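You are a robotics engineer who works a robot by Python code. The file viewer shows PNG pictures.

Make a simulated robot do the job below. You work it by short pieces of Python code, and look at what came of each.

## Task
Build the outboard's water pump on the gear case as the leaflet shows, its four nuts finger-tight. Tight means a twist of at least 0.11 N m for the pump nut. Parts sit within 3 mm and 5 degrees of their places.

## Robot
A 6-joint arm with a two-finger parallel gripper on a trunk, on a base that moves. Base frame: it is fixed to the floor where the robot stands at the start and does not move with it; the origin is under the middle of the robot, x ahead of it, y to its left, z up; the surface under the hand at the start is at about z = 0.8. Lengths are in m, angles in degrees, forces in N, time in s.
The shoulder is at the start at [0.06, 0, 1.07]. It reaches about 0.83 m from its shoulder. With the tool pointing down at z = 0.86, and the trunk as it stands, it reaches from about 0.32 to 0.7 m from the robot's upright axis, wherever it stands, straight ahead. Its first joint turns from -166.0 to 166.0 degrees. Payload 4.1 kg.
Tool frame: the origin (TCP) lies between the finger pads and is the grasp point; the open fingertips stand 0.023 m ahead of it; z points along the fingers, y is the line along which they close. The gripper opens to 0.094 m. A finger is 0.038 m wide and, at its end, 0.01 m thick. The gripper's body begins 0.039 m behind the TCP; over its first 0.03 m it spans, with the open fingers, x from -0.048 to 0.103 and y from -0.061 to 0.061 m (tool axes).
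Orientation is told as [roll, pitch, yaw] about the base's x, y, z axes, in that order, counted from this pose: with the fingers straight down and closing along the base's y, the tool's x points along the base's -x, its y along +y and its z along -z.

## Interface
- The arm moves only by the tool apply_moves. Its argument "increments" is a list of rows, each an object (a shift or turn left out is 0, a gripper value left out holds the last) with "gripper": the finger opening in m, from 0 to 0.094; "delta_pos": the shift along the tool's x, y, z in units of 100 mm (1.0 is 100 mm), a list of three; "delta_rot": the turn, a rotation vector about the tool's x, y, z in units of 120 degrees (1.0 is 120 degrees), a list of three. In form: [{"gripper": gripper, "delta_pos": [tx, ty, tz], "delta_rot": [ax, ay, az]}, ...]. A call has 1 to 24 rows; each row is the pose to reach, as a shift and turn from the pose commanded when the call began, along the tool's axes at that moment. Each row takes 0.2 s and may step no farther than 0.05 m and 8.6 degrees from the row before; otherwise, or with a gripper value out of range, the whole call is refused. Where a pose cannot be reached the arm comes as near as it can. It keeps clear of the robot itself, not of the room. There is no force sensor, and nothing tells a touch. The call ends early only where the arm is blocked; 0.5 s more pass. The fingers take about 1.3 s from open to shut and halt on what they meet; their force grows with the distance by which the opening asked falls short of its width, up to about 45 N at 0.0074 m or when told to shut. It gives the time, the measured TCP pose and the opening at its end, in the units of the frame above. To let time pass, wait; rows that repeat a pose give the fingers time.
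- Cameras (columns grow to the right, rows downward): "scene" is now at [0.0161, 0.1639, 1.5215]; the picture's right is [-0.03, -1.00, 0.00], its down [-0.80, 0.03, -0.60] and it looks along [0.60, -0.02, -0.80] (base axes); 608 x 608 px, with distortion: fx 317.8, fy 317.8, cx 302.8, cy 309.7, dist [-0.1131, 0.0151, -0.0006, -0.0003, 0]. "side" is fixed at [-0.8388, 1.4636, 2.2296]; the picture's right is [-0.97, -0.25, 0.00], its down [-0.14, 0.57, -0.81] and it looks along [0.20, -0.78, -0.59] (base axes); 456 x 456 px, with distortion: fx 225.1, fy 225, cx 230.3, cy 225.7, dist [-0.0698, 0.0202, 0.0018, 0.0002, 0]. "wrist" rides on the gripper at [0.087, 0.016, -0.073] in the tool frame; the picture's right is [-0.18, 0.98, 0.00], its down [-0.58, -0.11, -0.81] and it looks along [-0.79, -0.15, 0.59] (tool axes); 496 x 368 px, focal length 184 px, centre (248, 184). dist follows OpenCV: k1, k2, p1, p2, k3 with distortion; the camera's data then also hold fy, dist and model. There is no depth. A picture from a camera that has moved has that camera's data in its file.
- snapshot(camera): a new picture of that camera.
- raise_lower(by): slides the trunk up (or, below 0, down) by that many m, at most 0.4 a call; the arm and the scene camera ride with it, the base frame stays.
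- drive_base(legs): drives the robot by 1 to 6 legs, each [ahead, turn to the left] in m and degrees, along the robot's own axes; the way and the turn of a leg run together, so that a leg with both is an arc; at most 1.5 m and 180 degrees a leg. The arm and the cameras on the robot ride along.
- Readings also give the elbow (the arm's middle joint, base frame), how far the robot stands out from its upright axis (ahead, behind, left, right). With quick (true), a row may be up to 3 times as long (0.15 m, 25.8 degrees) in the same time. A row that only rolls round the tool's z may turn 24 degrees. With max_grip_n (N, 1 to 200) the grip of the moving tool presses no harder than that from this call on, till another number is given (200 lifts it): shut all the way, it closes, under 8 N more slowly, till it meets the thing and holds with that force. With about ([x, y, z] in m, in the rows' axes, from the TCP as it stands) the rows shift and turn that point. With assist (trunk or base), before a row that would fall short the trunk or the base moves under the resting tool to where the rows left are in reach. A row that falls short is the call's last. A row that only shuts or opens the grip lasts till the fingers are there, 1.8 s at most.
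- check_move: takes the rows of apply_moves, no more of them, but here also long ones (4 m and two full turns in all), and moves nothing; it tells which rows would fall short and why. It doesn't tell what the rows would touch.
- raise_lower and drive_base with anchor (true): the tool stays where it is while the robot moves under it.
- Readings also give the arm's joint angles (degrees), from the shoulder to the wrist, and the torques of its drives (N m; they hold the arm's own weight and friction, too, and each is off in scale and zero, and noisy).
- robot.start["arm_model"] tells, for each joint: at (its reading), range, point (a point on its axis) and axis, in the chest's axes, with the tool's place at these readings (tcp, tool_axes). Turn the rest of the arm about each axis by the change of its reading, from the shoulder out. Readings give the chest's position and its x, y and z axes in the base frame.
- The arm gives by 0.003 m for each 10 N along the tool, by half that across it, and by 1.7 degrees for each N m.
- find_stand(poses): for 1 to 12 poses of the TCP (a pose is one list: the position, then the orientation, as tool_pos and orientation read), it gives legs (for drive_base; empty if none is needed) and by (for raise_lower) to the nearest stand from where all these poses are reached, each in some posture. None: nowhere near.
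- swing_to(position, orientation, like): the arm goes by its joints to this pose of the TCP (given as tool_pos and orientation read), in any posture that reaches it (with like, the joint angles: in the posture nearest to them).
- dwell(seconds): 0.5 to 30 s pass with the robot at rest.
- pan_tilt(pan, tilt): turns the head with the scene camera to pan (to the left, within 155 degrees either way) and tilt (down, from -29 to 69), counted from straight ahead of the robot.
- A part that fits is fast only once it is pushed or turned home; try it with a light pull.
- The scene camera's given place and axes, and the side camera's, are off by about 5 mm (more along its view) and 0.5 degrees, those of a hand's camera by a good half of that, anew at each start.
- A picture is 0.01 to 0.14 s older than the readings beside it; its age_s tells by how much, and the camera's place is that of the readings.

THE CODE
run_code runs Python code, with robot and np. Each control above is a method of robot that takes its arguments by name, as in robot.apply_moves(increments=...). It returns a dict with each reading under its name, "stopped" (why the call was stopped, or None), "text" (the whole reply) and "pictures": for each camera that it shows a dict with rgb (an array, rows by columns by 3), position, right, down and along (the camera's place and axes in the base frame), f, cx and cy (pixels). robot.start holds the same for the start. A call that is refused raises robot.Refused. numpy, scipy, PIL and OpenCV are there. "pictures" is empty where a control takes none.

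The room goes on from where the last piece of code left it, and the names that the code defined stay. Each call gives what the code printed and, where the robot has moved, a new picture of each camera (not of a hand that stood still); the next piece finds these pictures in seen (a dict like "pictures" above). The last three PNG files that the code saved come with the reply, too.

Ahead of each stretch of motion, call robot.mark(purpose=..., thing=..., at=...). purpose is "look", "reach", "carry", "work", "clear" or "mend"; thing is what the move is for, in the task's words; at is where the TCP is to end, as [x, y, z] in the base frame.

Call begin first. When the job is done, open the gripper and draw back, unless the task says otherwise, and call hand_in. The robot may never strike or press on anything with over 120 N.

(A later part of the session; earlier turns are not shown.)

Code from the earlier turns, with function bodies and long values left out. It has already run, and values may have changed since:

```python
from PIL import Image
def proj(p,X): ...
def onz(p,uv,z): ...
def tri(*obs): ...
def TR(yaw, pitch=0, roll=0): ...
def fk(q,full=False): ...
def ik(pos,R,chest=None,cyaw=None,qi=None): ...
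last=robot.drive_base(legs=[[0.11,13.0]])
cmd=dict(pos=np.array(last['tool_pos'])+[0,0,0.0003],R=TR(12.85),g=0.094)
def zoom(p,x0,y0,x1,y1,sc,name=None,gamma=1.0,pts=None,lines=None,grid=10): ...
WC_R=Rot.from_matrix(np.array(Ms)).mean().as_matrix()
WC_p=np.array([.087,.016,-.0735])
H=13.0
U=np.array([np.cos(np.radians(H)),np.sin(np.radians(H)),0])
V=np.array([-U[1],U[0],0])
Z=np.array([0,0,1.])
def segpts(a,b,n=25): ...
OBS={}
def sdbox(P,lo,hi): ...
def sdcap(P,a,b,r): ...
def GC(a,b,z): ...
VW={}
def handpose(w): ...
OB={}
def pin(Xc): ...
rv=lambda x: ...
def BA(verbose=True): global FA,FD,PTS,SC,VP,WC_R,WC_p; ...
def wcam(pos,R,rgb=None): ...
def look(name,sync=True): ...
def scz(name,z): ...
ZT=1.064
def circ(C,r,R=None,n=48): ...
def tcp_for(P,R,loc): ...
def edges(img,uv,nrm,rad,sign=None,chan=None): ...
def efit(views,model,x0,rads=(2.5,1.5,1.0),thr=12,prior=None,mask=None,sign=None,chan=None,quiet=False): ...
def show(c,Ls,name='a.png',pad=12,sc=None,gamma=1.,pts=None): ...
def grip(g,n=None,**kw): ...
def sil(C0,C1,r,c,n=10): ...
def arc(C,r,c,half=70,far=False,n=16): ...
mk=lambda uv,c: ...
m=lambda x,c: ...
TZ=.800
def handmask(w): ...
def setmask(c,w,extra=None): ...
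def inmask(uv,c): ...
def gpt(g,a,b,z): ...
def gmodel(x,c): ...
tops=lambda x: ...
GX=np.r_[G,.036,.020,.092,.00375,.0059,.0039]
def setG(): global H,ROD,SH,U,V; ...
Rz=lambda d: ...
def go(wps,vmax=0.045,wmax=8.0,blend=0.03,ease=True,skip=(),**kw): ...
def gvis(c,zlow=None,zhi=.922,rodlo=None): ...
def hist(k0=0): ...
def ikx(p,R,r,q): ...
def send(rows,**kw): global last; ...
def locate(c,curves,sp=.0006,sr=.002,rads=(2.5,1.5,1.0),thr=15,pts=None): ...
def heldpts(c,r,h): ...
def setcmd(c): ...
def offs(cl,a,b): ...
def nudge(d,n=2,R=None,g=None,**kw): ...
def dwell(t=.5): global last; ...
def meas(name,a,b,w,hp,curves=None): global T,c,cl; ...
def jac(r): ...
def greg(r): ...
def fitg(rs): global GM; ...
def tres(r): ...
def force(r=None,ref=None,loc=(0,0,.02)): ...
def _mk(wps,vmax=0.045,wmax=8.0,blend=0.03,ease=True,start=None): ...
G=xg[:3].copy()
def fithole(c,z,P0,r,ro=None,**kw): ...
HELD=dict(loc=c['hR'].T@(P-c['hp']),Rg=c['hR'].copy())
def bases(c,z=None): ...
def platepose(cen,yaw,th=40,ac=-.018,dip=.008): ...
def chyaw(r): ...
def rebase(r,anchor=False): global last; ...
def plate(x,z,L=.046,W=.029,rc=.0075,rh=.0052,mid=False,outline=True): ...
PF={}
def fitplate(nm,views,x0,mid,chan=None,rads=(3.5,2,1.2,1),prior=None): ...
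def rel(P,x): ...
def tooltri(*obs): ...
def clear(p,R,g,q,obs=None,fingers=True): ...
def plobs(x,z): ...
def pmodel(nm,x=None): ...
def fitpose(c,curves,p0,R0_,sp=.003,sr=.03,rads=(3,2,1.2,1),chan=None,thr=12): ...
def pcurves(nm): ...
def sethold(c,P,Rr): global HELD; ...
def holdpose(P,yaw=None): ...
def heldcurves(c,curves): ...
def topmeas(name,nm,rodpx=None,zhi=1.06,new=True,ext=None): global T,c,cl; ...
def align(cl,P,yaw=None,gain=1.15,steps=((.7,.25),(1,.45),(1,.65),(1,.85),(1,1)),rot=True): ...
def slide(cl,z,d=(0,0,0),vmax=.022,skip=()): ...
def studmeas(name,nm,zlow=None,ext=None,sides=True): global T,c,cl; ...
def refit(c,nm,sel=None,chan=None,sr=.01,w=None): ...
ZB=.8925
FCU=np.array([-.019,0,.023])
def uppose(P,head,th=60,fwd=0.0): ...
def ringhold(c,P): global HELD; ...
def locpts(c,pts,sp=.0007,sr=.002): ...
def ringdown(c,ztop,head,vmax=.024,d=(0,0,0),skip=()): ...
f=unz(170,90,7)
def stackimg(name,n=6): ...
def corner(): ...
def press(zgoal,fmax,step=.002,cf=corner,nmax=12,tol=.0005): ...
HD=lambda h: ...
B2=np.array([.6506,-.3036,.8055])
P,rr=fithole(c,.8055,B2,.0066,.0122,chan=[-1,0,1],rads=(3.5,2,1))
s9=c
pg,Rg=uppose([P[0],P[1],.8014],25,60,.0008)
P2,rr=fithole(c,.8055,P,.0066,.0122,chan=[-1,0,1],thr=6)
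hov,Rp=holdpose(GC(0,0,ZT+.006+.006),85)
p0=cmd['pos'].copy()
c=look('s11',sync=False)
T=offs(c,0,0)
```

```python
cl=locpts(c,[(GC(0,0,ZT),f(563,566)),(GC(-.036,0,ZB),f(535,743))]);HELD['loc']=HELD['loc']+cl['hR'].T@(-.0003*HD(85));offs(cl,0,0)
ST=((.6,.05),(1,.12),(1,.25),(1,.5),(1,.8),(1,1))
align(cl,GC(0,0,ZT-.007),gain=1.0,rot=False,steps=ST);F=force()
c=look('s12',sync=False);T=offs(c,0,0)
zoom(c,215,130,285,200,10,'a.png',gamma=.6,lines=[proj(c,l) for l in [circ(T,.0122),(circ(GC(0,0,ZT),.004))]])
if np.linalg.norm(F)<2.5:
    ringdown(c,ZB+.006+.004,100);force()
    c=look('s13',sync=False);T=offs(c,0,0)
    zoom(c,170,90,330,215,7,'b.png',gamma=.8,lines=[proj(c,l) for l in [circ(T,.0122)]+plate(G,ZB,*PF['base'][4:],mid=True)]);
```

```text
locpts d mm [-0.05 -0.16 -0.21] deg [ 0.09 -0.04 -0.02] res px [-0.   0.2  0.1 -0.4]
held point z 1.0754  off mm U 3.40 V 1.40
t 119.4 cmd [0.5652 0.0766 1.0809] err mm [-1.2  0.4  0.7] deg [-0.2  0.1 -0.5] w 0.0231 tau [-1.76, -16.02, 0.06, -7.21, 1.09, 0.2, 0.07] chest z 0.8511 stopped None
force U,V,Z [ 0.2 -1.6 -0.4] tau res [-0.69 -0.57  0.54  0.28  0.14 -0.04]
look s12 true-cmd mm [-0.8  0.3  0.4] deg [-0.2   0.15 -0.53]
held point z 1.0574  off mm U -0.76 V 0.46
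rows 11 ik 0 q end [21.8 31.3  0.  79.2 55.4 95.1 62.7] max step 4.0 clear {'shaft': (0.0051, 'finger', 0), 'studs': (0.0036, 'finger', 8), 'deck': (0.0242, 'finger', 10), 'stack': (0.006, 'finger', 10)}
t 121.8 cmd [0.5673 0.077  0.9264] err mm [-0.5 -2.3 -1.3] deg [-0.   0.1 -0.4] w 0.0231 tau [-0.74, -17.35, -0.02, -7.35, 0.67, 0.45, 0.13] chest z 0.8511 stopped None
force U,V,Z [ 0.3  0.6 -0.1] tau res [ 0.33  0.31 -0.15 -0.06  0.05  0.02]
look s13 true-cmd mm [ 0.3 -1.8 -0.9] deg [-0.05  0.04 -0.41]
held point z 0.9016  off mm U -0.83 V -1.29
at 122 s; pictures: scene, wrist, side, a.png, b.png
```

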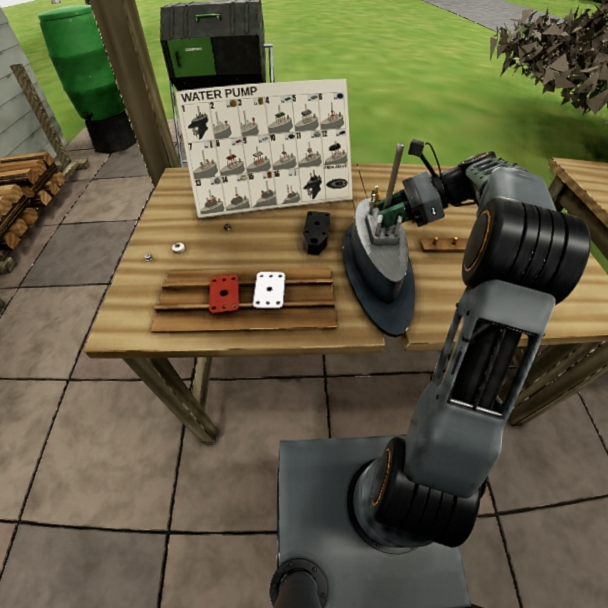

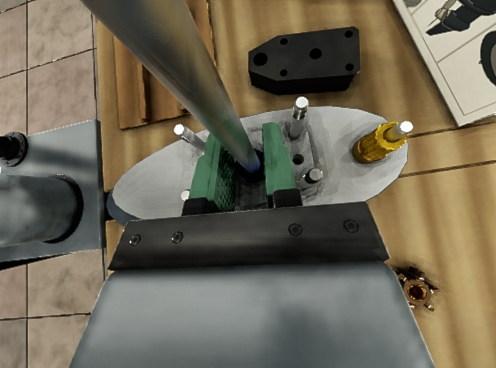

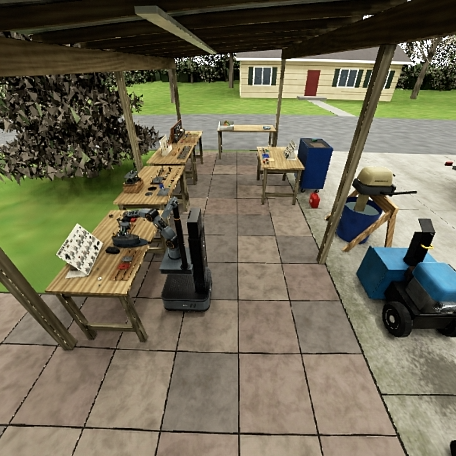

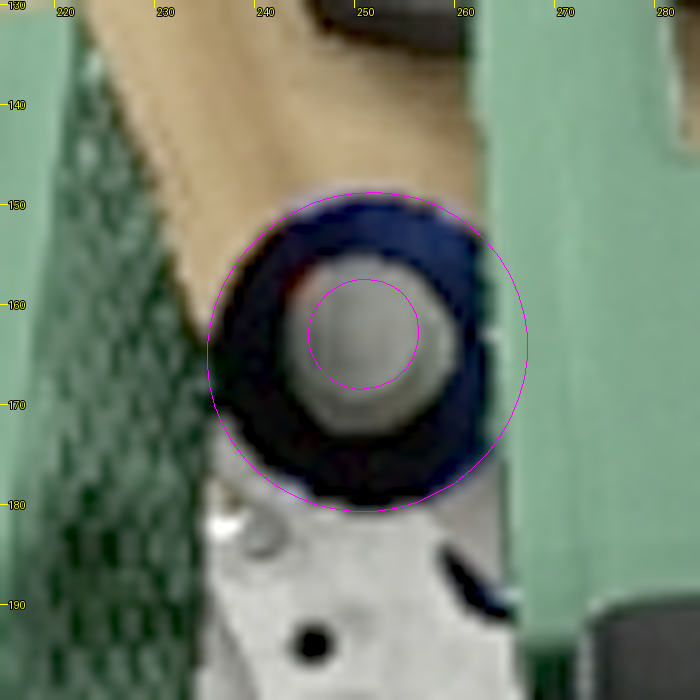

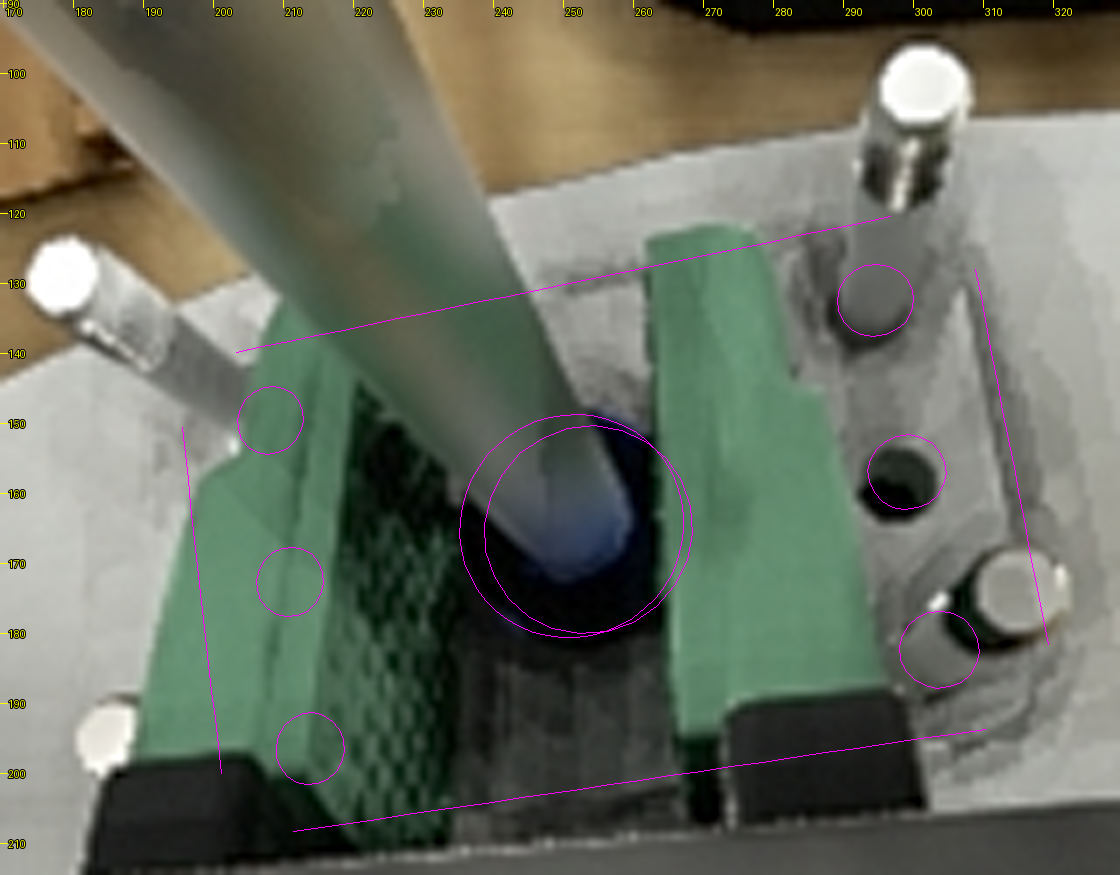

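```python
cl=locpts(c,[(GC(.036,.02,.9388),f(924,86)),(GC(-.036,.02,.9388),f(64,277)),(GC(.036,-.02,.9388),f(1019,592))]);T=offs(cl,0,0)
print('far dowel hole',rel(onz(cl,f(897,484),ZB),G))
ref=last;cmd['pos']=cl['hp'].copy();d=GC(0,-.0003,T[2])-T
nudge(d+(ZB+.0052-T[2])*Z,n=3);force(ref=ref);grip(.029)
robot.mark(purpose='work',thing='blue seal',at=list(cmd['pos']))
cc=cmd['pos']+cmd['R']@FCU;d=GC(0,0,ZB+.009)-cc;p0=cmd['pos'].copy()
send([(p0+d*.6,cmd['R'],.029),(p0+d,cmd['R'],.029),(p0+d,cmd['R'],.0145)]);ref=last;print(corner())
nudge(-.012*Z,n=5);F=force(ref=ref);print(corner())
if F[2]<8: press(ZB,25,step=.003,nmax=3)
```

```text
locpts d mm [0.3  0.57 0.11] deg [-0.01  0.01 -0.  ] res px [-0.1  0.   0.  -0.1  0.1  0. ]
held point z 0.9017  off mm U -0.41 V -0.81
far dowel hole [ 0.0352 -0.0006]
t 122.9 cmd [0.5682 0.0764 0.9216] err mm [0.7 0.1 0.1] deg [-0.2  0.  -0.5] w 0.0231 tau [-1.12, -18.07, 0.13, -7.47, 0.99, 0.59, 0.14] chest z 0.8511 stopped None
force U,V,Z [-0.1 -0.9 -1.4] tau res [-0.38 -0.71 -0.13  0.32  0.14  0.01]
t 123.6 cmd [0.5682 0.0764 0.9216] err mm [0.6 0.2 0.5] deg [-0.2  0.  -0.5] w 0.0292 tau [-1.02, -17.55, -0.06, -7.25, 0.94, 0.54, 0.1] chest z 0.8511 stopped None
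t 125.5 cmd [0.5681 0.0771 0.9294] err mm [0.  0.7 0.1] deg [-0.3  0.1 -0.5] w 0.0149 tau [-1.0, -17.54, -0.05, -6.76, 0.98, 0.46, 0.07] chest z 0.8511 stopped None
[0.5664 0.088  0.9015]
t 126.8 cmd [0.5681 0.0771 0.9174] err mm [ 0.1 -1.6  7.6] deg [ 0.  -0.3 -0.4] w 0.0149 tau [-2.02, -9.63, -0.09, -3.46, -1.0, -0.44, 0.07] chest z 0.8519 stopped None
force U,V,Z [ 0.1 -2.  14. ] tau res [-1.02  7.95  3.27 -1.98 -0.91  0.  ]
[0.5666 0.0859 0.8971]
at 127 s; pictures: scene, wrist, side
```

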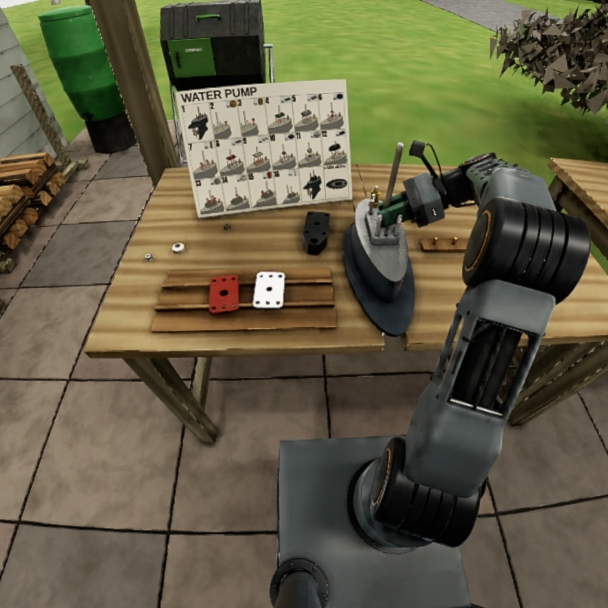

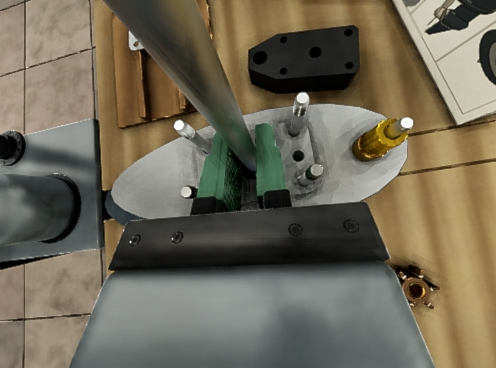

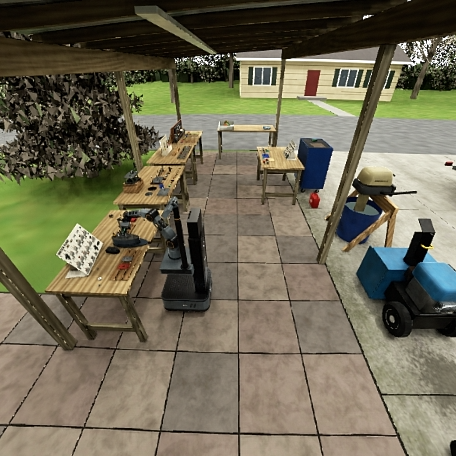

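```python
c=look('s14',sync=False);c=stackimg('s14')
zoom(c,165,80,335,215,7,'a.png',gamma=.6,lines=[proj(c,l) for l in plate(G,ZB,*PF['base'][4:],mid=True)])
c8=VW['s8']['cal'];zoom(c8,150,0,310,130,7,'b.png',gamma=.8,lines=[proj(c8,l) for l in plate(G,ZB,*PF['base'][4:],mid=True)+tops(GX)]);
```

```text
look s14 true-cmd mm [ 0.1 -2.5  7.6] deg [ 0.05 -0.27 -0.42]
at 127 s; pictures: a.png, b.png
```

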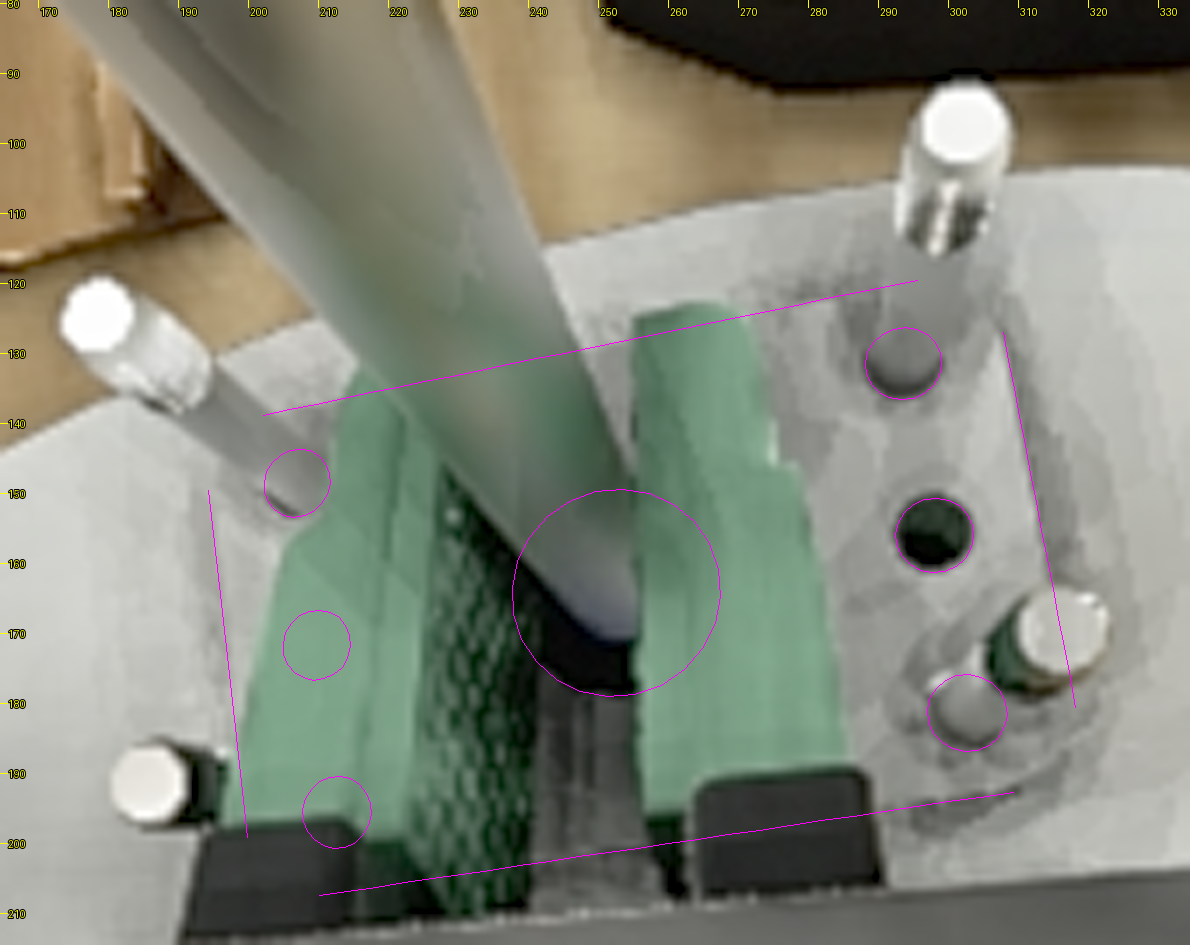

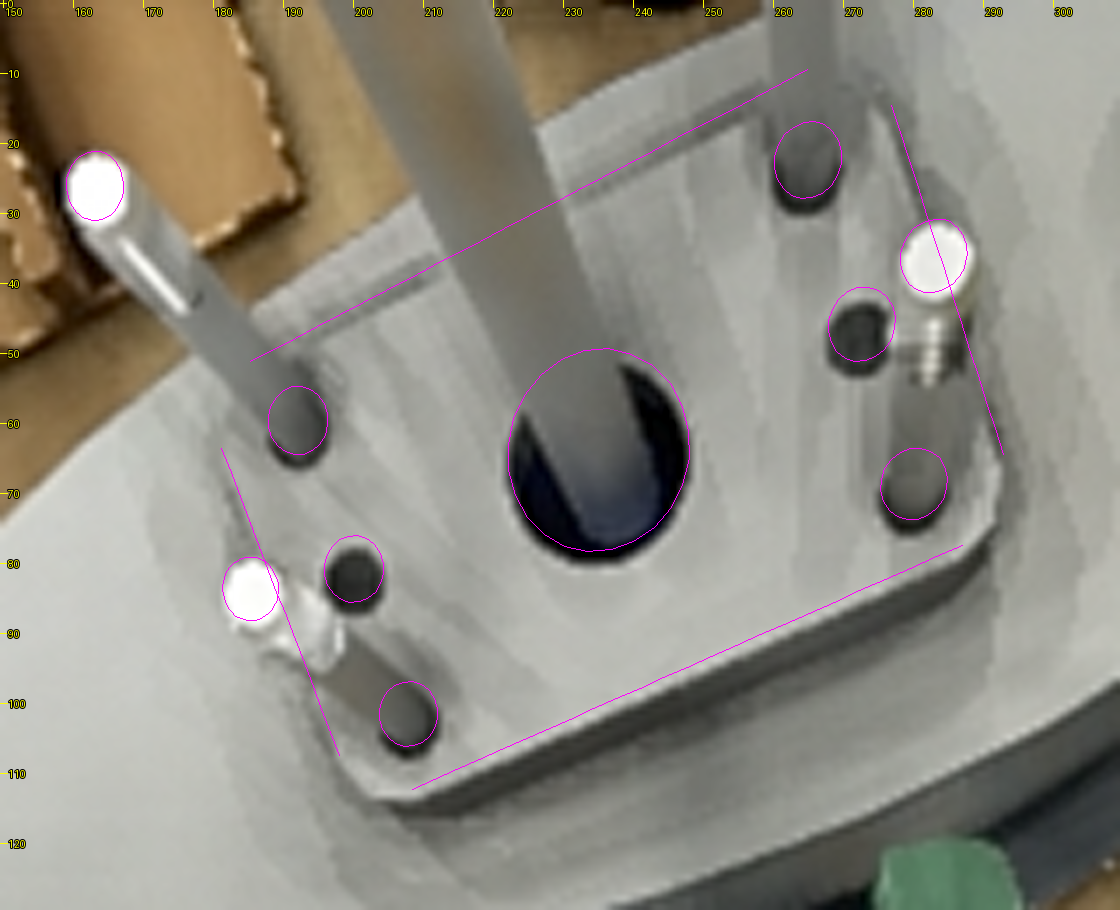

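```python
ZB=.8917
p0=cmd['pos'].copy()
send([(p0+a*U*1e-3+b*V*1e-3+z*Z*1e-3,cmd['R'],.0145) for a,b,z in[(0,-1.5,1),(-.5,-3,2),(-1,-4.5,2),(-1.5,-5.5,2)]]);force(ref=ref);print(corner(),rel(corner(),G))
```

```text
t 127.9 cmd [0.5678 0.0714 0.9194] err mm [ 0.6  1.7 -0.1] deg [-0.2  0.1 -0.3] w 0.0149 tau [-0.64, -15.67, 0.08, -6.72, 0.5, 0.34, 0.08] chest z 0.8517 stopped None
force U,V,Z [0.3 0.8 2.3] tau res [ 0.36  1.95 -0.02 -0.47 -0.14  0.01]
[0.5666 0.0834 0.8913] [-0.0006 -0.004 ]
at 128 s; pictures: scene, wrist, side
```

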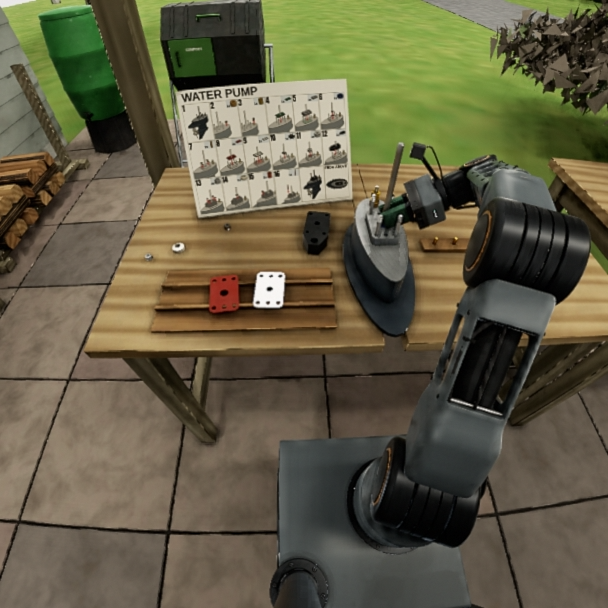

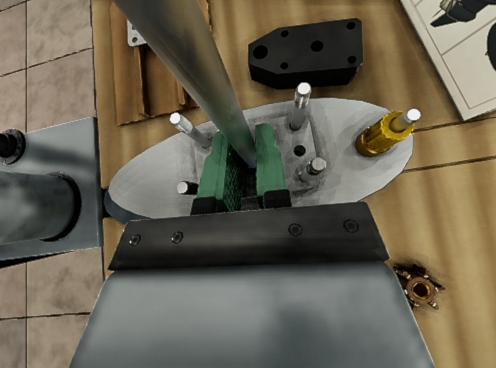

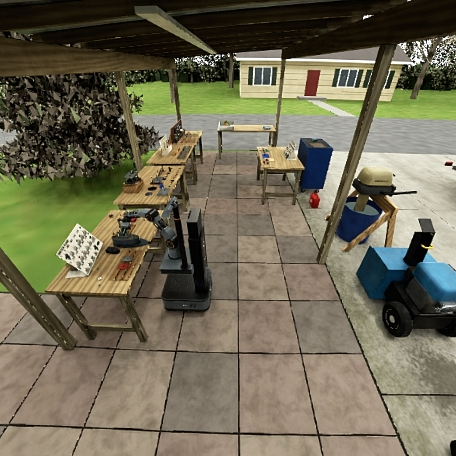

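```python
import copy
_clear=clear
def clear(p,R,g,q,obs=None,fingers=True,chest=None,cyaw=None):
    C=np.array(last['chest axes']).T if cyaw is None else Rz(cyaw);_,_,J=fk(q,True);J=(np.array(last['chest position']) if chest is None else chest)+J@C.T
    out={};cc=WC_p-.0125*WC_R[:,2]
    for k,(P,r) in (OBS if obs is None else obs).items():
        T=(P-p)@R
        d={'rail':sdbox(T,(-.027,-.046,-.058),(.027,.046,-.039)),'body':sdbox(T,(-.028,-.048,-.095),(.028,.048,-.055)),'lug':sdbox(T,(-.048,-.015,-.085),(-.02,.015,-.045)),
           'cam':sdbox((T-cc)@WC_R,(-.0135,)*3,(.0135,)*3),'strut':sdcap(T,(.092,.017,-.078),(.03,0.005,-.09),.006),
           'neck':sdcap(T,(0,0,-.125),(0,0,-.177),.04),'wrist':sdcap(P,J[5],J[5],.056),'fore':sdcap(P,J[4],J[5],.046),'elbow':sdcap(P,J[3],J[4],.06),'upper':sdcap(P,J[1],J[3],.06)}
        if fingers:
            Ta=T.copy();Ta[:,1]=abs(Ta[:,1])
            d['finger']=np.minimum(sdbox(Ta,(-.019,g/2,.003),(.019,g/2+.010,.023)),sdbox(Ta,(-.02,g/2,-.039),(.02,g/2+.0138,.003)))
        kk=min(d,key=lambda a:d[a].min());out[k]=(round(float(d[kk].min()-r),4),kk)
    low=min((p+R@np.array(v))[2] for v in[(.019,g/2+.01,.023),(.019,-g/2-.01,.023),(-.019,g/2+.01,.023),(-.019,-g/2-.01,.023),(.097,.019,-.058),(.112,.017,-.076),(-.048,0,-.046)])
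    if obs is None or 'shaft' in obs: out['bench']=(round(float(min(low,J[5][2]-.056)-TZ),4),'hand')
    return out
def ikm(p,R,chest,cyaw):
    sols=[]
    for q5,q6,q7 in[(0,60,0),(0,60,120),(0,60,-120),(60,60,90),(-60,60,-90),(-60,50,90),(60,50,-90),(100,50,60),(-100,50,-60)]:
        q,e=ik(p,R,chest=chest,cyaw=cyaw,qi=[0,30,0,90,q5,q6,q7])
        if e<.5 and q[5]>0: return q,e
        sols.append((e,tuple(q)))
    e,q=min(sols);return np.array(q),e
DW=np.array([.014,0,.023])   # where the dowel's axis crosses the fingertip edge
def dowpose(top,yaw,th=33,depth=.0055): R=TR(yaw,-th);return np.array(top)-depth*Z-R@DW,R
OBS['stack']=plobs(G,ZB);OBS['oldimp']=(np.array([[.725,-.017,.81]]),.022)
OBS['holder']=(np.array([PTS['hcN']+a*U-b*V for a in np.linspace(0,.0374,10) for b in np.linspace(0,.165,40)]),0)
OBS['grom']=(segpts([.661,-.356,.8],[.661,-.356,.812],4),.009)
def uvp(u,v,z): return u*U+v*V+z*Z
def standtest(us,vs,zc,poses):
    chest=uvp(us-.06,vs,zc);print('== shoulder',us,vs,zc)
    for nm,(p,R),g in poses:
        q,e=ikm(p,R,chest,H);print('  %-9s'%nm,q,e,{k:v for k,v in clear(p,R,g,q,chest=chest,cyaw=H).items() if v[0]<.012})
poses=[('d1',dowpose(PTS['d1t'],H+180),.016),('near hi',dowpose(GC(-.036,0,.97),H+180),.008),('near',dowpose(GC(-.036,0,.908),H+180),.008),
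('d2',dowpose(PTS['d2t'],H),.016),('far hi',dowpose(GC(.036,0,.97),H),.008),('far',dowpose(GC(.036,0,.908),H),.008),
('red',platepose([*PF['red'][:2],.817],20,42,-.0135,.007),.072),('wear',platepose([*PF['wear'][:2],.817],9.8,42,-.0135,.007),.072),
('ptop',platepose(GC(0,0,1.085),H,42,-.0135,.007),.058),('plow',platepose(GC(0,0,.903),H,42,-.0135,.007),.058),
('imp',uppose([.8312,-.2362,.805],10),.06),('cup',uppose([1.009,-.271,.805],10),.07),('nut4',uppose([.922,-.3245,.803],0),.03),
('rtop',uppose(GC(0,0,1.085),85),.04),('rlow',uppose(GC(0,0,.9),100),.03),('sling',uppose([.503,.549,.802],85),.04),('nut1',uppose([.458,.605,.803],85),.03)]
standtest(.195,-.18,1.07,poses);standtest(.195,-.18,1.12,poses)
```

```text
== shoulder 0.195 -0.18 1.07
  d1        [   3.7   33.4    0.   137.7  -11.1  -23.7 -172. ] 14.6 {'dowels': (0.004, 'finger'), 'holder': (0.0001, 'finger'), 'bench': (0.0027, 'hand')}
  near hi   [-32.7   0.9   0.  144.6 -71.7  18.1 -80.9] 0.0 {}
  near      [ -32.8   13.6    0.   145.7 -114.2   18.8  -36.3] 0.0 {'shaft': (0.0042, 'cam'), 'studs': (0.002, 'finger'), 'deck': (0.0102, 'finger'), 'stack': (0.0031, 'finger')}
  d2        [ 6.4 56.9  0.  81.9 -3.6 74.1 -4.4] 0.0 {'dowels': (0.004, 'finger'), 'holder': (-0.0001, 'finger'), 'bench': (0.0029, 'hand')}
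  far hi    [-14.9  44.5   0.   76.6   8.   91.   12.7] 0.0 {}
  far       [-14.9  50.5   0.   77.4   8.1  84.3  11.7] 0.0 {'shaft': (0.0042, 'cam'), 'studs': (0.002, 'finger'), 'rod': (-0.0013, 'finger'), 'deck': (0.0102, 'finger'), 'stack': (0.0031, 'finger')}
  red       [-74.8  50.9   0.   97.5 -74.5  39.9 130.9] 0.0 {'red': (0.0065, 'finger'), 'wear': (0.0099, 'finger'), 'bench': (0.01, 'hand')}
  wear      [-71.5  44.5   0.  112.6 -79.2  41.  145.1] 0.0 {'red': (0.0102, 'finger'), 'wear': (0.0065, 'finger'), 'bench': (0.01, 'hand')}
  ptop      [-30.2 -11.2   0.  132.5 -45.1  28.3  64.9] 0.0 {}
  plow      [ -30.2   17.     0.   141.8 -128.7   25.5  155. ] 0.0 {'shaft': (0.0038, 'lug'), 'studs': (0.005, 'finger'), 'stack': (0.0044, 'finger')}
  imp       [ 29.3  57.    0.   97.4 141.2  38.3  18.2] 0.0 {'tray': (-0.0008, 'finger'), 'bench': (0.005, 'hand')}
  cup       [  27.7   96.5    0.    12.7 -120.2  -24.9  -70.4] 4.0 {'bench': (0.005, 'hand')}
  nut4      [ 32.5  70.3   0.   66.7 130.8  22.9  36.5] 0.0 {'tray': (0.0059, 'lug'), 'bench': (0.003, 'hand')}
  rtop      [  2.5   0.8   0.  127.5  73.2  60.9  60.2] 0.0 {}
  rlow      [  3.4  33.4   0.  123.1  76.3  63.   26.6] 0.0 {'shaft': (0.0095, 'finger'), 'studs': (0.0022, 'finger'), 'stack': (0.0083, 'finger')}
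  sling     [-50.8  73.7   0.   59.5 120.5  21.6  46.5] 0.0 {'bench': (0.002, 'hand')}
  nut1      [-57.   82.    0.   42.1 102.9  13.7  68.9] 0.0 {'bench': (0.003, 'hand')}
== shoulder 0.195 -0.18 1.12
  d1        [   4.    44.     0.   133.8  -11.   -30.1 -172. ] 21.1 {'dowels': (0.004, 'finger'), 'holder': (0.0001, 'finger'), 'bench': (0.0027, 'hand')}
  near hi   [ -32.8   11.     0.   145.7 -106.8   17.9  -44.1] 0.0 {}
  near      [ -32.8   25.1    0.   144.5 -135.4   24.8  -13.4] 0.0 {'shaft': (0.0042, 'cam'), 'studs': (0.002, 'finger'), 'deck': (0.0102, 'finger'), 'stack': (0.0031, 'finger')}
  d2        [ 6.4 63.8  0.  78.5 -3.7 70.6 -4.1] 0.0 {'dowels': (0.004, 'finger'), 'holder': (-0.0001, 'finger'), 'bench': (0.0029, 'hand')}
  far hi    [-14.9  49.2   0.   77.4   8.   85.5  11.9] 0.0 {}
  far       [-14.9  56.1   0.   76.5   8.2  79.6  11.1] 0.0 {'shaft': (0.0042, 'cam'), 'studs': (0.002, 'finger'), 'rod': (-0.0013, 'finger'), 'deck': (0.0102, 'finger'), 'stack': (0.0031, 'finger')}
  red       [-74.8  58.3   0.   94.1 -79.4  38.9 137.2] 0.0 {'red': (0.0065, 'finger'), 'wear': (0.0099, 'finger'), 'bench': (0.01, 'hand')}
  wear      [-71.5  52.7   0.  109.2 -84.8  40.3 152.5] 0.0 {'red': (0.0102, 'finger'), 'wear': (0.0065, 'finger'), 'bench': (0.01, 'hand')}
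  ptop      [-30.2  -5.8   0.  137.  -62.2  22.3  83.7] 0.0 {}
  plow      [ -30.2   27.7    0.   140.5 -140.9   32.2  168.9] 0.0 {'shaft': (0.0038, 'lug'), 'studs': (0.005, 'finger'), 'stack': (0.0044, 'finger')}
  imp       [ 29.3  65.    0.   92.7 143.6  40.8  15.1] 0.0 {'tray': (-0.0008, 'finger'), 'bench': (0.005, 'hand')}
  cup       [  27.5  100.7    0.    12.7 -111.3  -22.4  -80. ] 16.7 {'bench': (0.005, 'hand')}
  nut4      [ 32.5  78.1   0.   60.6 133.8  24.1  33.3] 0.0 {'tray': (0.0059, 'lug'), 'bench': (0.003, 'hand')}
  rtop      [  2.5   6.9   0.  130.7  78.5  58.6  49.7] 0.0 {}
  rlow      [  3.4  42.    0.  120.8  79.6  61.7  19.5] 0.0 {'shaft': (0.0095, 'finger'), 'studs': (0.0022, 'finger'), 'stack': (0.0083, 'finger')}
  sling     [-50.8  81.9   0.   52.5 123.   22.3  43.7] 0.0 {'bench': (0.002, 'hand')}
  nut1      [-57.   92.5   0.   30.1  97.   13.4  74.9] 0.0 {'bench': (0.003, 'hand')}
at 128 s; pictures: none, as the robot has not moved
```

```python
OBS['rod']=(np.vstack([circ(GC(.092,0,z),r,n=12) for z,r in[(.88,.0105),(.888,.0105),(.9,.009),(.911,.009),(.918,.004),(.9245,.004)]]),0)
OBS['studs']=(np.vstack([circ(GC(a,b,z),.004,n=10) for a in(-.036,.036) for b in(-.02,.02) for z in np.linspace(.893,.939,12)]),0)
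def dowpose(top,yaw,th=32,depth=.0055): R=TR(yaw,-th);return np.array(top)-depth*Z-R@DW,R
poses=[('d1',dowpose(PTS['d1t'],H+195),.016),('near hi',dowpose(GC(-.036,0,.97),H+180),.008),('near',dowpose(GC(-.036,0,.911),H+180),.008),
('d2',dowpose(PTS['d2t'],H),.016),('far hi',dowpose(GC(.036,0,.97),H),.008),('far',dowpose(GC(.036,0,.912),H),.008),
('red',platepose([*PF['red'][:2],.817],20,42,-.0135,.007),.072),('wear',platepose([*PF['wear'][:2],.817],9.8,42,-.0135,.007),.072),
('ptop',platepose(GC(0,0,1.085),H,42,-.0135,.007),.058),('plow',platepose(GC(0,0,.903),H,42,-.0135,.007),.058),
('imp-60',uppose([.8312,-.2362,.805],-60),.06),('cup-22',uppose([1.009,-.271,.805],-22),.07),('cup10',uppose([1.009,-.271,.805],10),.07),('nut4',uppose([.922,-.3245,.803],-30),.03),
('ltop',uppose(GC(0,0,1.085),-50),.04),('llow',uppose(GC(0,0,.9),-77),.03),('rtop',uppose(GC(0,0,1.085),85),.04),('rlow',uppose(GC(0,0,.9),100),.03)]
standtest(.19,-.22,.96,poses)
```

```text
== shoulder 0.19 -0.22 0.96
  d1        [ -0.1  12.    0.  138.4 101.3   8.   65.9] 0.0 {'dowels': (0.004, 'finger'), 'holder': (-0.002, 'finger'), 'bench': (0.0032, 'hand')}
  near hi   [ -38.5   -9.1    0.   131.   -33.4   36.8 -118.1] 0.0 {}
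  near      [ -38.5   -2.5    0.   136.1  -45.1   27.8 -104.4] 0.0 {'shaft': (0.0033, 'cam'), 'studs': (0.002, 'finger'), 'stack': (0.0059, 'finger')}
  d2        [ 2.  43.6  0.  84.2 -1.1 84.2 -1.6] 0.0 {'dowels': (0.004, 'finger'), 'holder': (0.0003, 'finger'), 'bench': (0.0034, 'hand')}
  far hi    [-18.7  40.4   0.   63.7  10.2 106.2  18.9] 0.0 {}
  far       [-18.7  43.2   0.   69.1   9.9  98.2  17.5] 0.0 {'shaft': (0.0033, 'cam'), 'studs': (0.0019, 'finger'), 'rod': (0.0019, 'finger'), 'stack': (0.0067, 'finger')}
  red       [-75.4  42.1   0.   89.4 -57.8  47.2 108.7] 0.0 {'red': (0.0065, 'finger'), 'wear': (0.0099, 'finger'), 'bench': (0.01, 'hand')}
  wear      [-72.5  33.1   0.  106.  -61.   47.8 121. ] 0.0 {'red': (0.0102, 'finger'), 'wear': (0.0065, 'finger'), 'bench': (0.01, 'hand')}
  ptop      [-36.1 -12.    0.  113.8 -32.6  47.1  52. ] 0.0 {}
  plow      [-36.1   1.6   0.  133.6 -70.6  24.7  97.2] 0.0 {'shaft': (0.0038, 'lug'), 'studs': (0.005, 'finger'), 'stack': (0.0044, 'finger')}
  imp-60    [  3.9  49.2   0.   86.3 -81.2  54.7 -53.1] 0.0 {'tray': (-0.0074, 'finger'), 'bench': (0.005, 'hand')}
  cup-22    [  16.    69.7    0.    45.9  -70.8   17.1 -100.4] 0.0 {'bench': (0.005, 'hand')}
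  cup10     [24.2 70.5  0.  44.4 70.2 19.8 99.7] 0.0 {'bench': (0.005, 'hand')}
  nut4      [  19.9   54.     0.    77.2 -114.1   21.5  -52.5] 0.0 {'bench': (0.003, 'hand')}
  ltop      [-46.9  14.5   0.   90.4 -55.7  98.6 -67.1] 0.0 {}
  llow      [-42.2  37.8   0.   88.1 -40.9 100.1 -37.8] 0.0 {'shaft': (0.0095, 'finger'), 'studs': (0.0032, 'finger'), 'stack': (0.0083, 'finger')}
  rtop      [ -4.4  -6.2   0.  114.8  65.2  62.1  83.6] 0.0 {}
  rlow      [ -2.8  17.2   0.  122.   72.9  64.4  46.2] 0.0 {'shaft': (0.0095, 'finger'), 'studs': (0.0023, 'finger'), 'stack': (0.0083, 'finger')}
at 128 s; pictures: none, as the robot has not moved
```

```python
robot.mark(purpose='clear',thing='blue seal',at=list(cmd['pos']-.085*HD(100)+.04*Z))
cmd['pos']=np.array(last['tool_pos']);p0=cmd['pos'].copy()
go([(p0+.012*Z-.005*HD(100),None,.0145),(p0+.03*Z-.04*HD(100),None,.022),(p0+.04*Z-.09*HD(100)-.01*U,TR(-85,-42),.022)],skip=('stack','deck'));c=look('s15',sync='pos')
show(c,[(circ(GC(0,0,z),.012),k) for k,z in enumerate((ZB,))],'a.png',pad=30,gamma=.6)
robot.mark(purpose='reach',thing='dowel',at=list(dowpose(PTS['d1t'],H)[0]))
go([(uvp(.52,-.17,.965),TR(H-25,-5),.022)])
rebase(robot.drive_base(legs=[[0,-80],[.19,0],[.04,80],[.05,0]],anchor=True),True)
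ch=np.array(last['chest position']);print('base u,v',ch@U,ch@V)
```

```text
rows 8 ik 0 q end [28.6 30.1  0.  68.3 39.1 97.2 68.9] max step 5.7 clear {'shaft': (0.0015, 'finger', 0), 'studs': (0.0094, 'finger', 0)}
t 129.7 cmd [ 0.5743 -0.0177  0.9593] err mm [-1.7 -1.8 -0.1] deg [ 0.2  0.  -0.2] w 0.0216 tau [-1.41, -18.19, -0.1, -7.63, 0.7, 0.27, 0.06] chest z 0.851 stopped None
look s15 true-cmd mm [-0.9 -2.1  0.7] deg [ 0.23  0.05 -0.11]
show a.png origin 199 0 sc 10
rows 15 ik 0 q end [20.2 21.2  0.  72.9  0.4 90.9  5. ] max step 6.1 clear {}
t 132.9 cmd [ 0.5446 -0.0522  0.965 ] err mm [ 1.1 -0.   0.9] deg [-0.  -0.1 -0.4] w 0.0216 tau [-0.72, -15.93, -0.08, -7.31, 0.07, 0.23, 0.09] chest z 0.851 stopped None
t 162.0 tool [0.5426, -0.0511, 0.965] [0.1, 5.2, -12.6] cmd ori [ -0.     5.   -12.37] chest [0.1657, -0.1866, 0.8516] 13.38 q [-5.8, -3.8, 0.0, 104.0, 2.8, 84.1, 31.3] stopped None
base u,v 0.1208762544395386 -0.21832311172358257
at 162 s; pictures: scene, wrist, side, a.png
```

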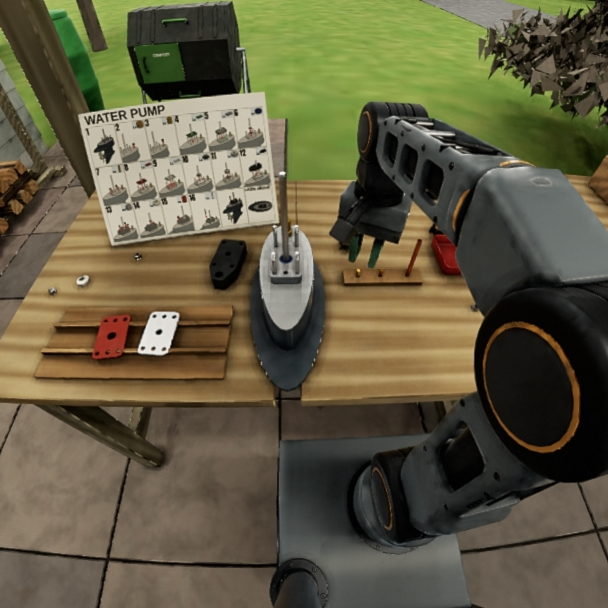

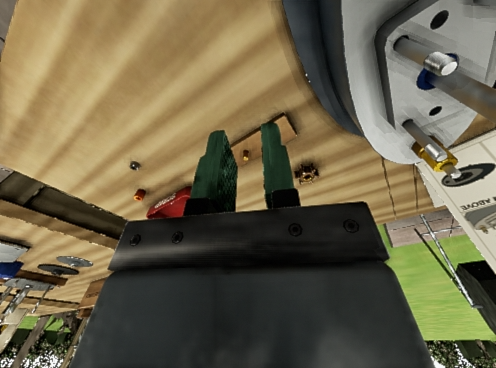

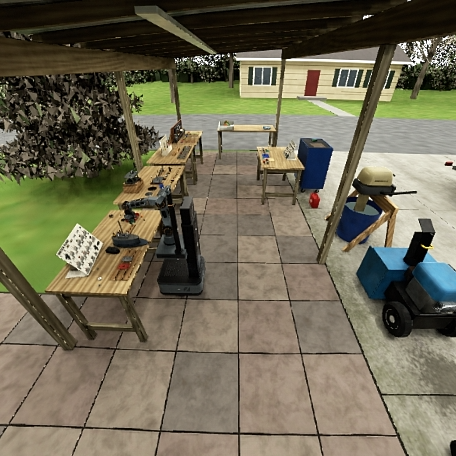

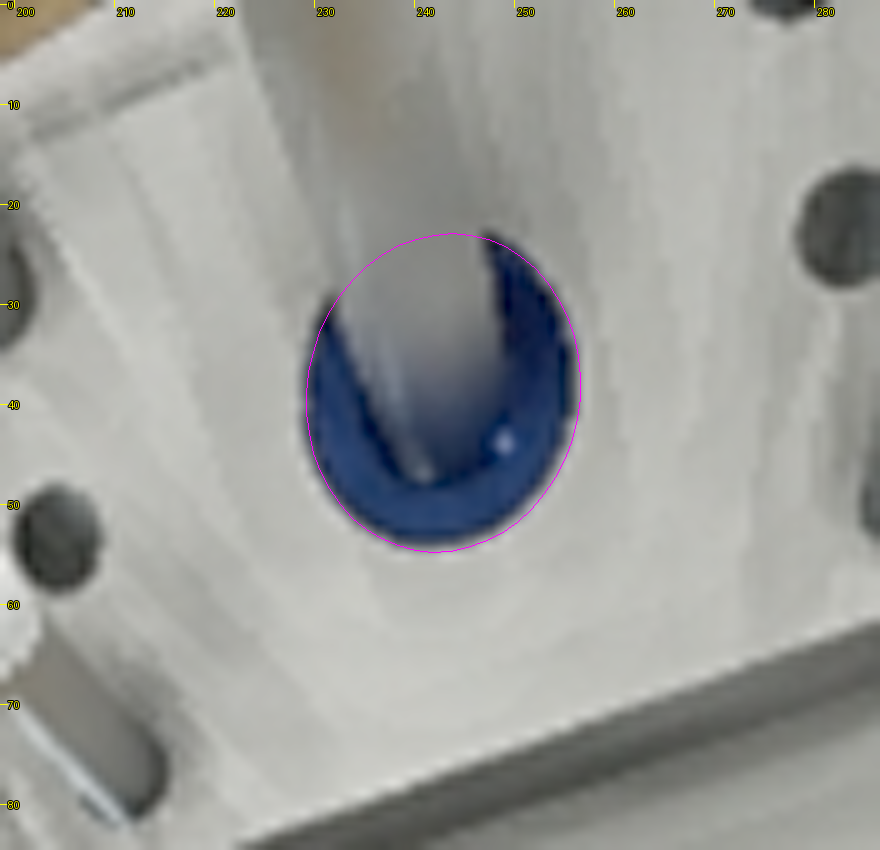

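```python
rebase(robot.raise_lower(by=0.11,anchor=True),True)
c=look('d0',sync='pos');setmask(c,.022)
D1=PTS['d1t'].copy();pg,Rg=dowpose(D1,H)
go([(pg+.06*Z-.01*U,TR(H,-28),.02),(pg+.022*Z,Rg,.02)]);c=look('d1',sync='pos');force()
show(c,[circ(D1,.0033),circ(np.r_[D1[:2],.808],.0045)],'a.png',pad=30)
c0=VW['d0']['cal'];show(c0,[(circ(GC(-.0004,-.0006,z),r),k) for k,(z,r) in enumerate(((ZB,.012),(ZB,.0066)))],'b.png',pad=25,gamma=.7);
```

```text
t 164.2 tool [0.5432, -0.0523, 0.9643] [0.0, 5.2, -12.6] cmd ori [ -0.     5.   -12.37] chest [0.1656, -0.1863, 0.9596] 13.37 q [-5.8, 0.8, 0.0, 117.9, 3.1, 65.6, 30.4] stopped None
look d0 true-cmd mm [-0.3  0.5  0.8] deg [ 0.13  0.16 -0.27]
rows 10 ik 0 q end [-2.3 43.1  0.  80.8  1.6 88.1  2.5] max step 7.4 clear {'dowels': (0.0132, 'finger', 9), 'oldimp': (0.037, 'lug', 9), 'holder': (0.0189, 'finger', 9), 'bench': (0.0252, 'hand', 9)}
t 167.1 cmd [ 0.6521 -0.0474  0.8547] err mm [-0.4  0.2 -0.3] deg [ 0.1  0.  -0.1] w 0.0242 tau [-1.11, -19.36, 0.16, -6.27, 0.04, 0.71, 0.1] chest z 0.9596 stopped None
look d1 true-cmd mm [-0.7 -0.5 -0.1] deg [ 0.1   0.05 -0.09]
force U,V,Z [ 1.   0.  -0.6] tau res [-0.04 -0.01  0.14 -0.01  0.23 -0.01]
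show a.png origin 212 92 sc 12
show b.png origin 390 28 sc 9
at 167 s; pictures: scene, wrist, side, a.png, b.png
```

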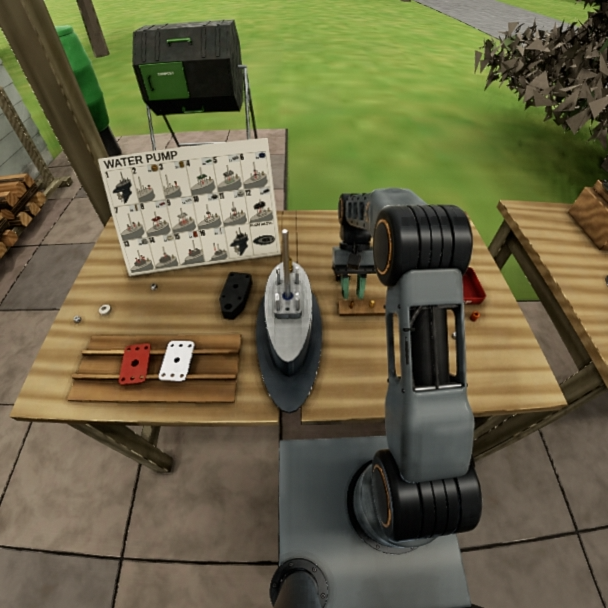

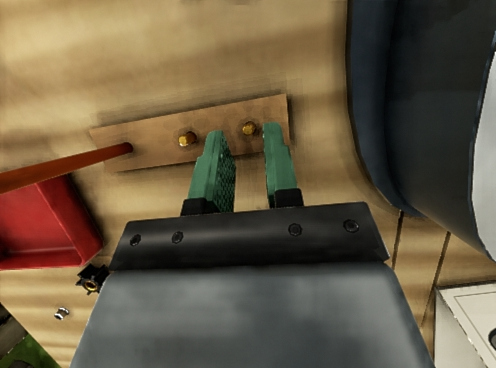

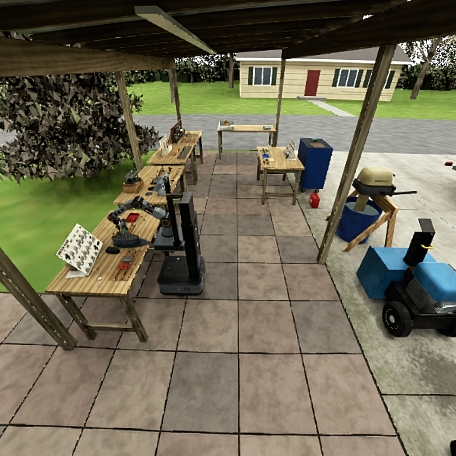

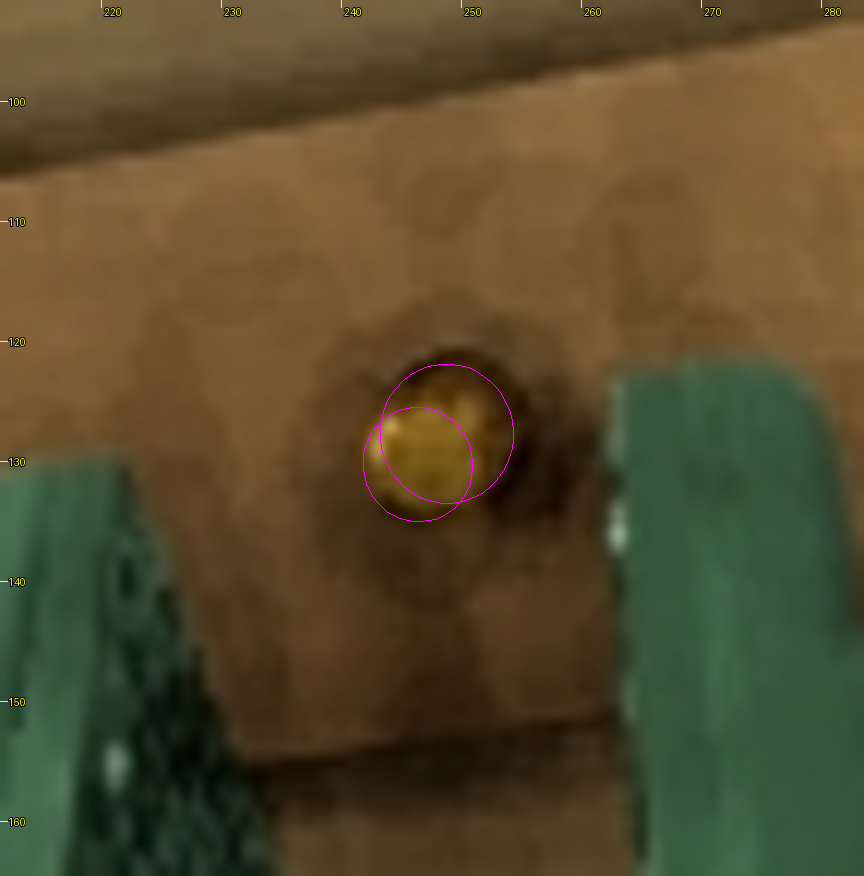

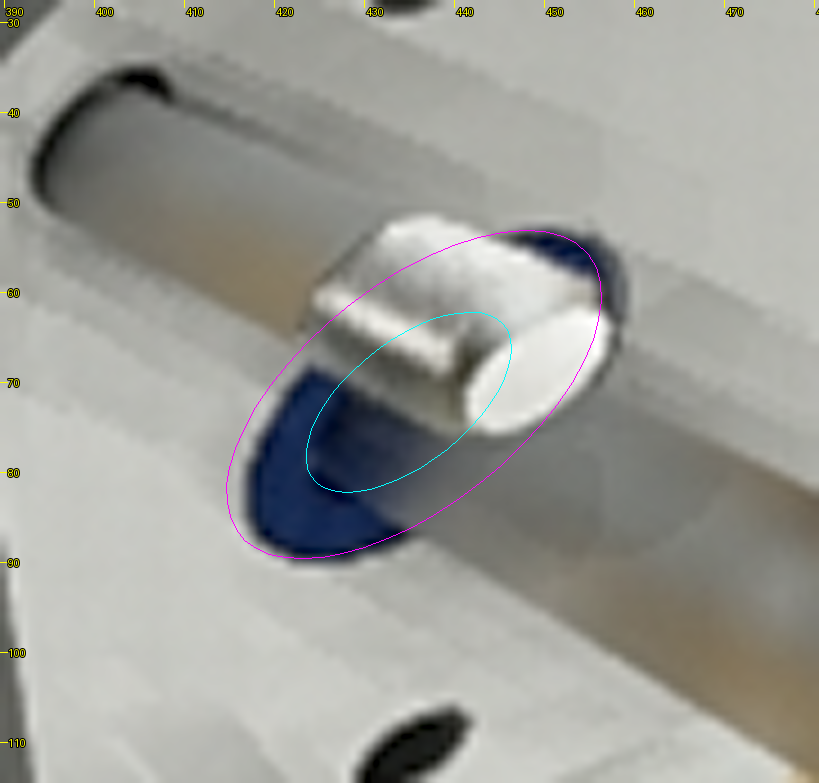

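```python
dv=c;s2c=VW['s2']['cal'];s1c=VW['s1']['cal']
I=[zoom(s2c,390,0,496,110,6),zoom(s1c,370,10,476,120,6)];Image.fromarray(np.hstack([np.array(i) for i in I])).save('a.png')
zoom(dv,165,110,270,160,12,'b.png',gamma=.7);
```

```text
at 167 s; pictures: a.png, b.png
```

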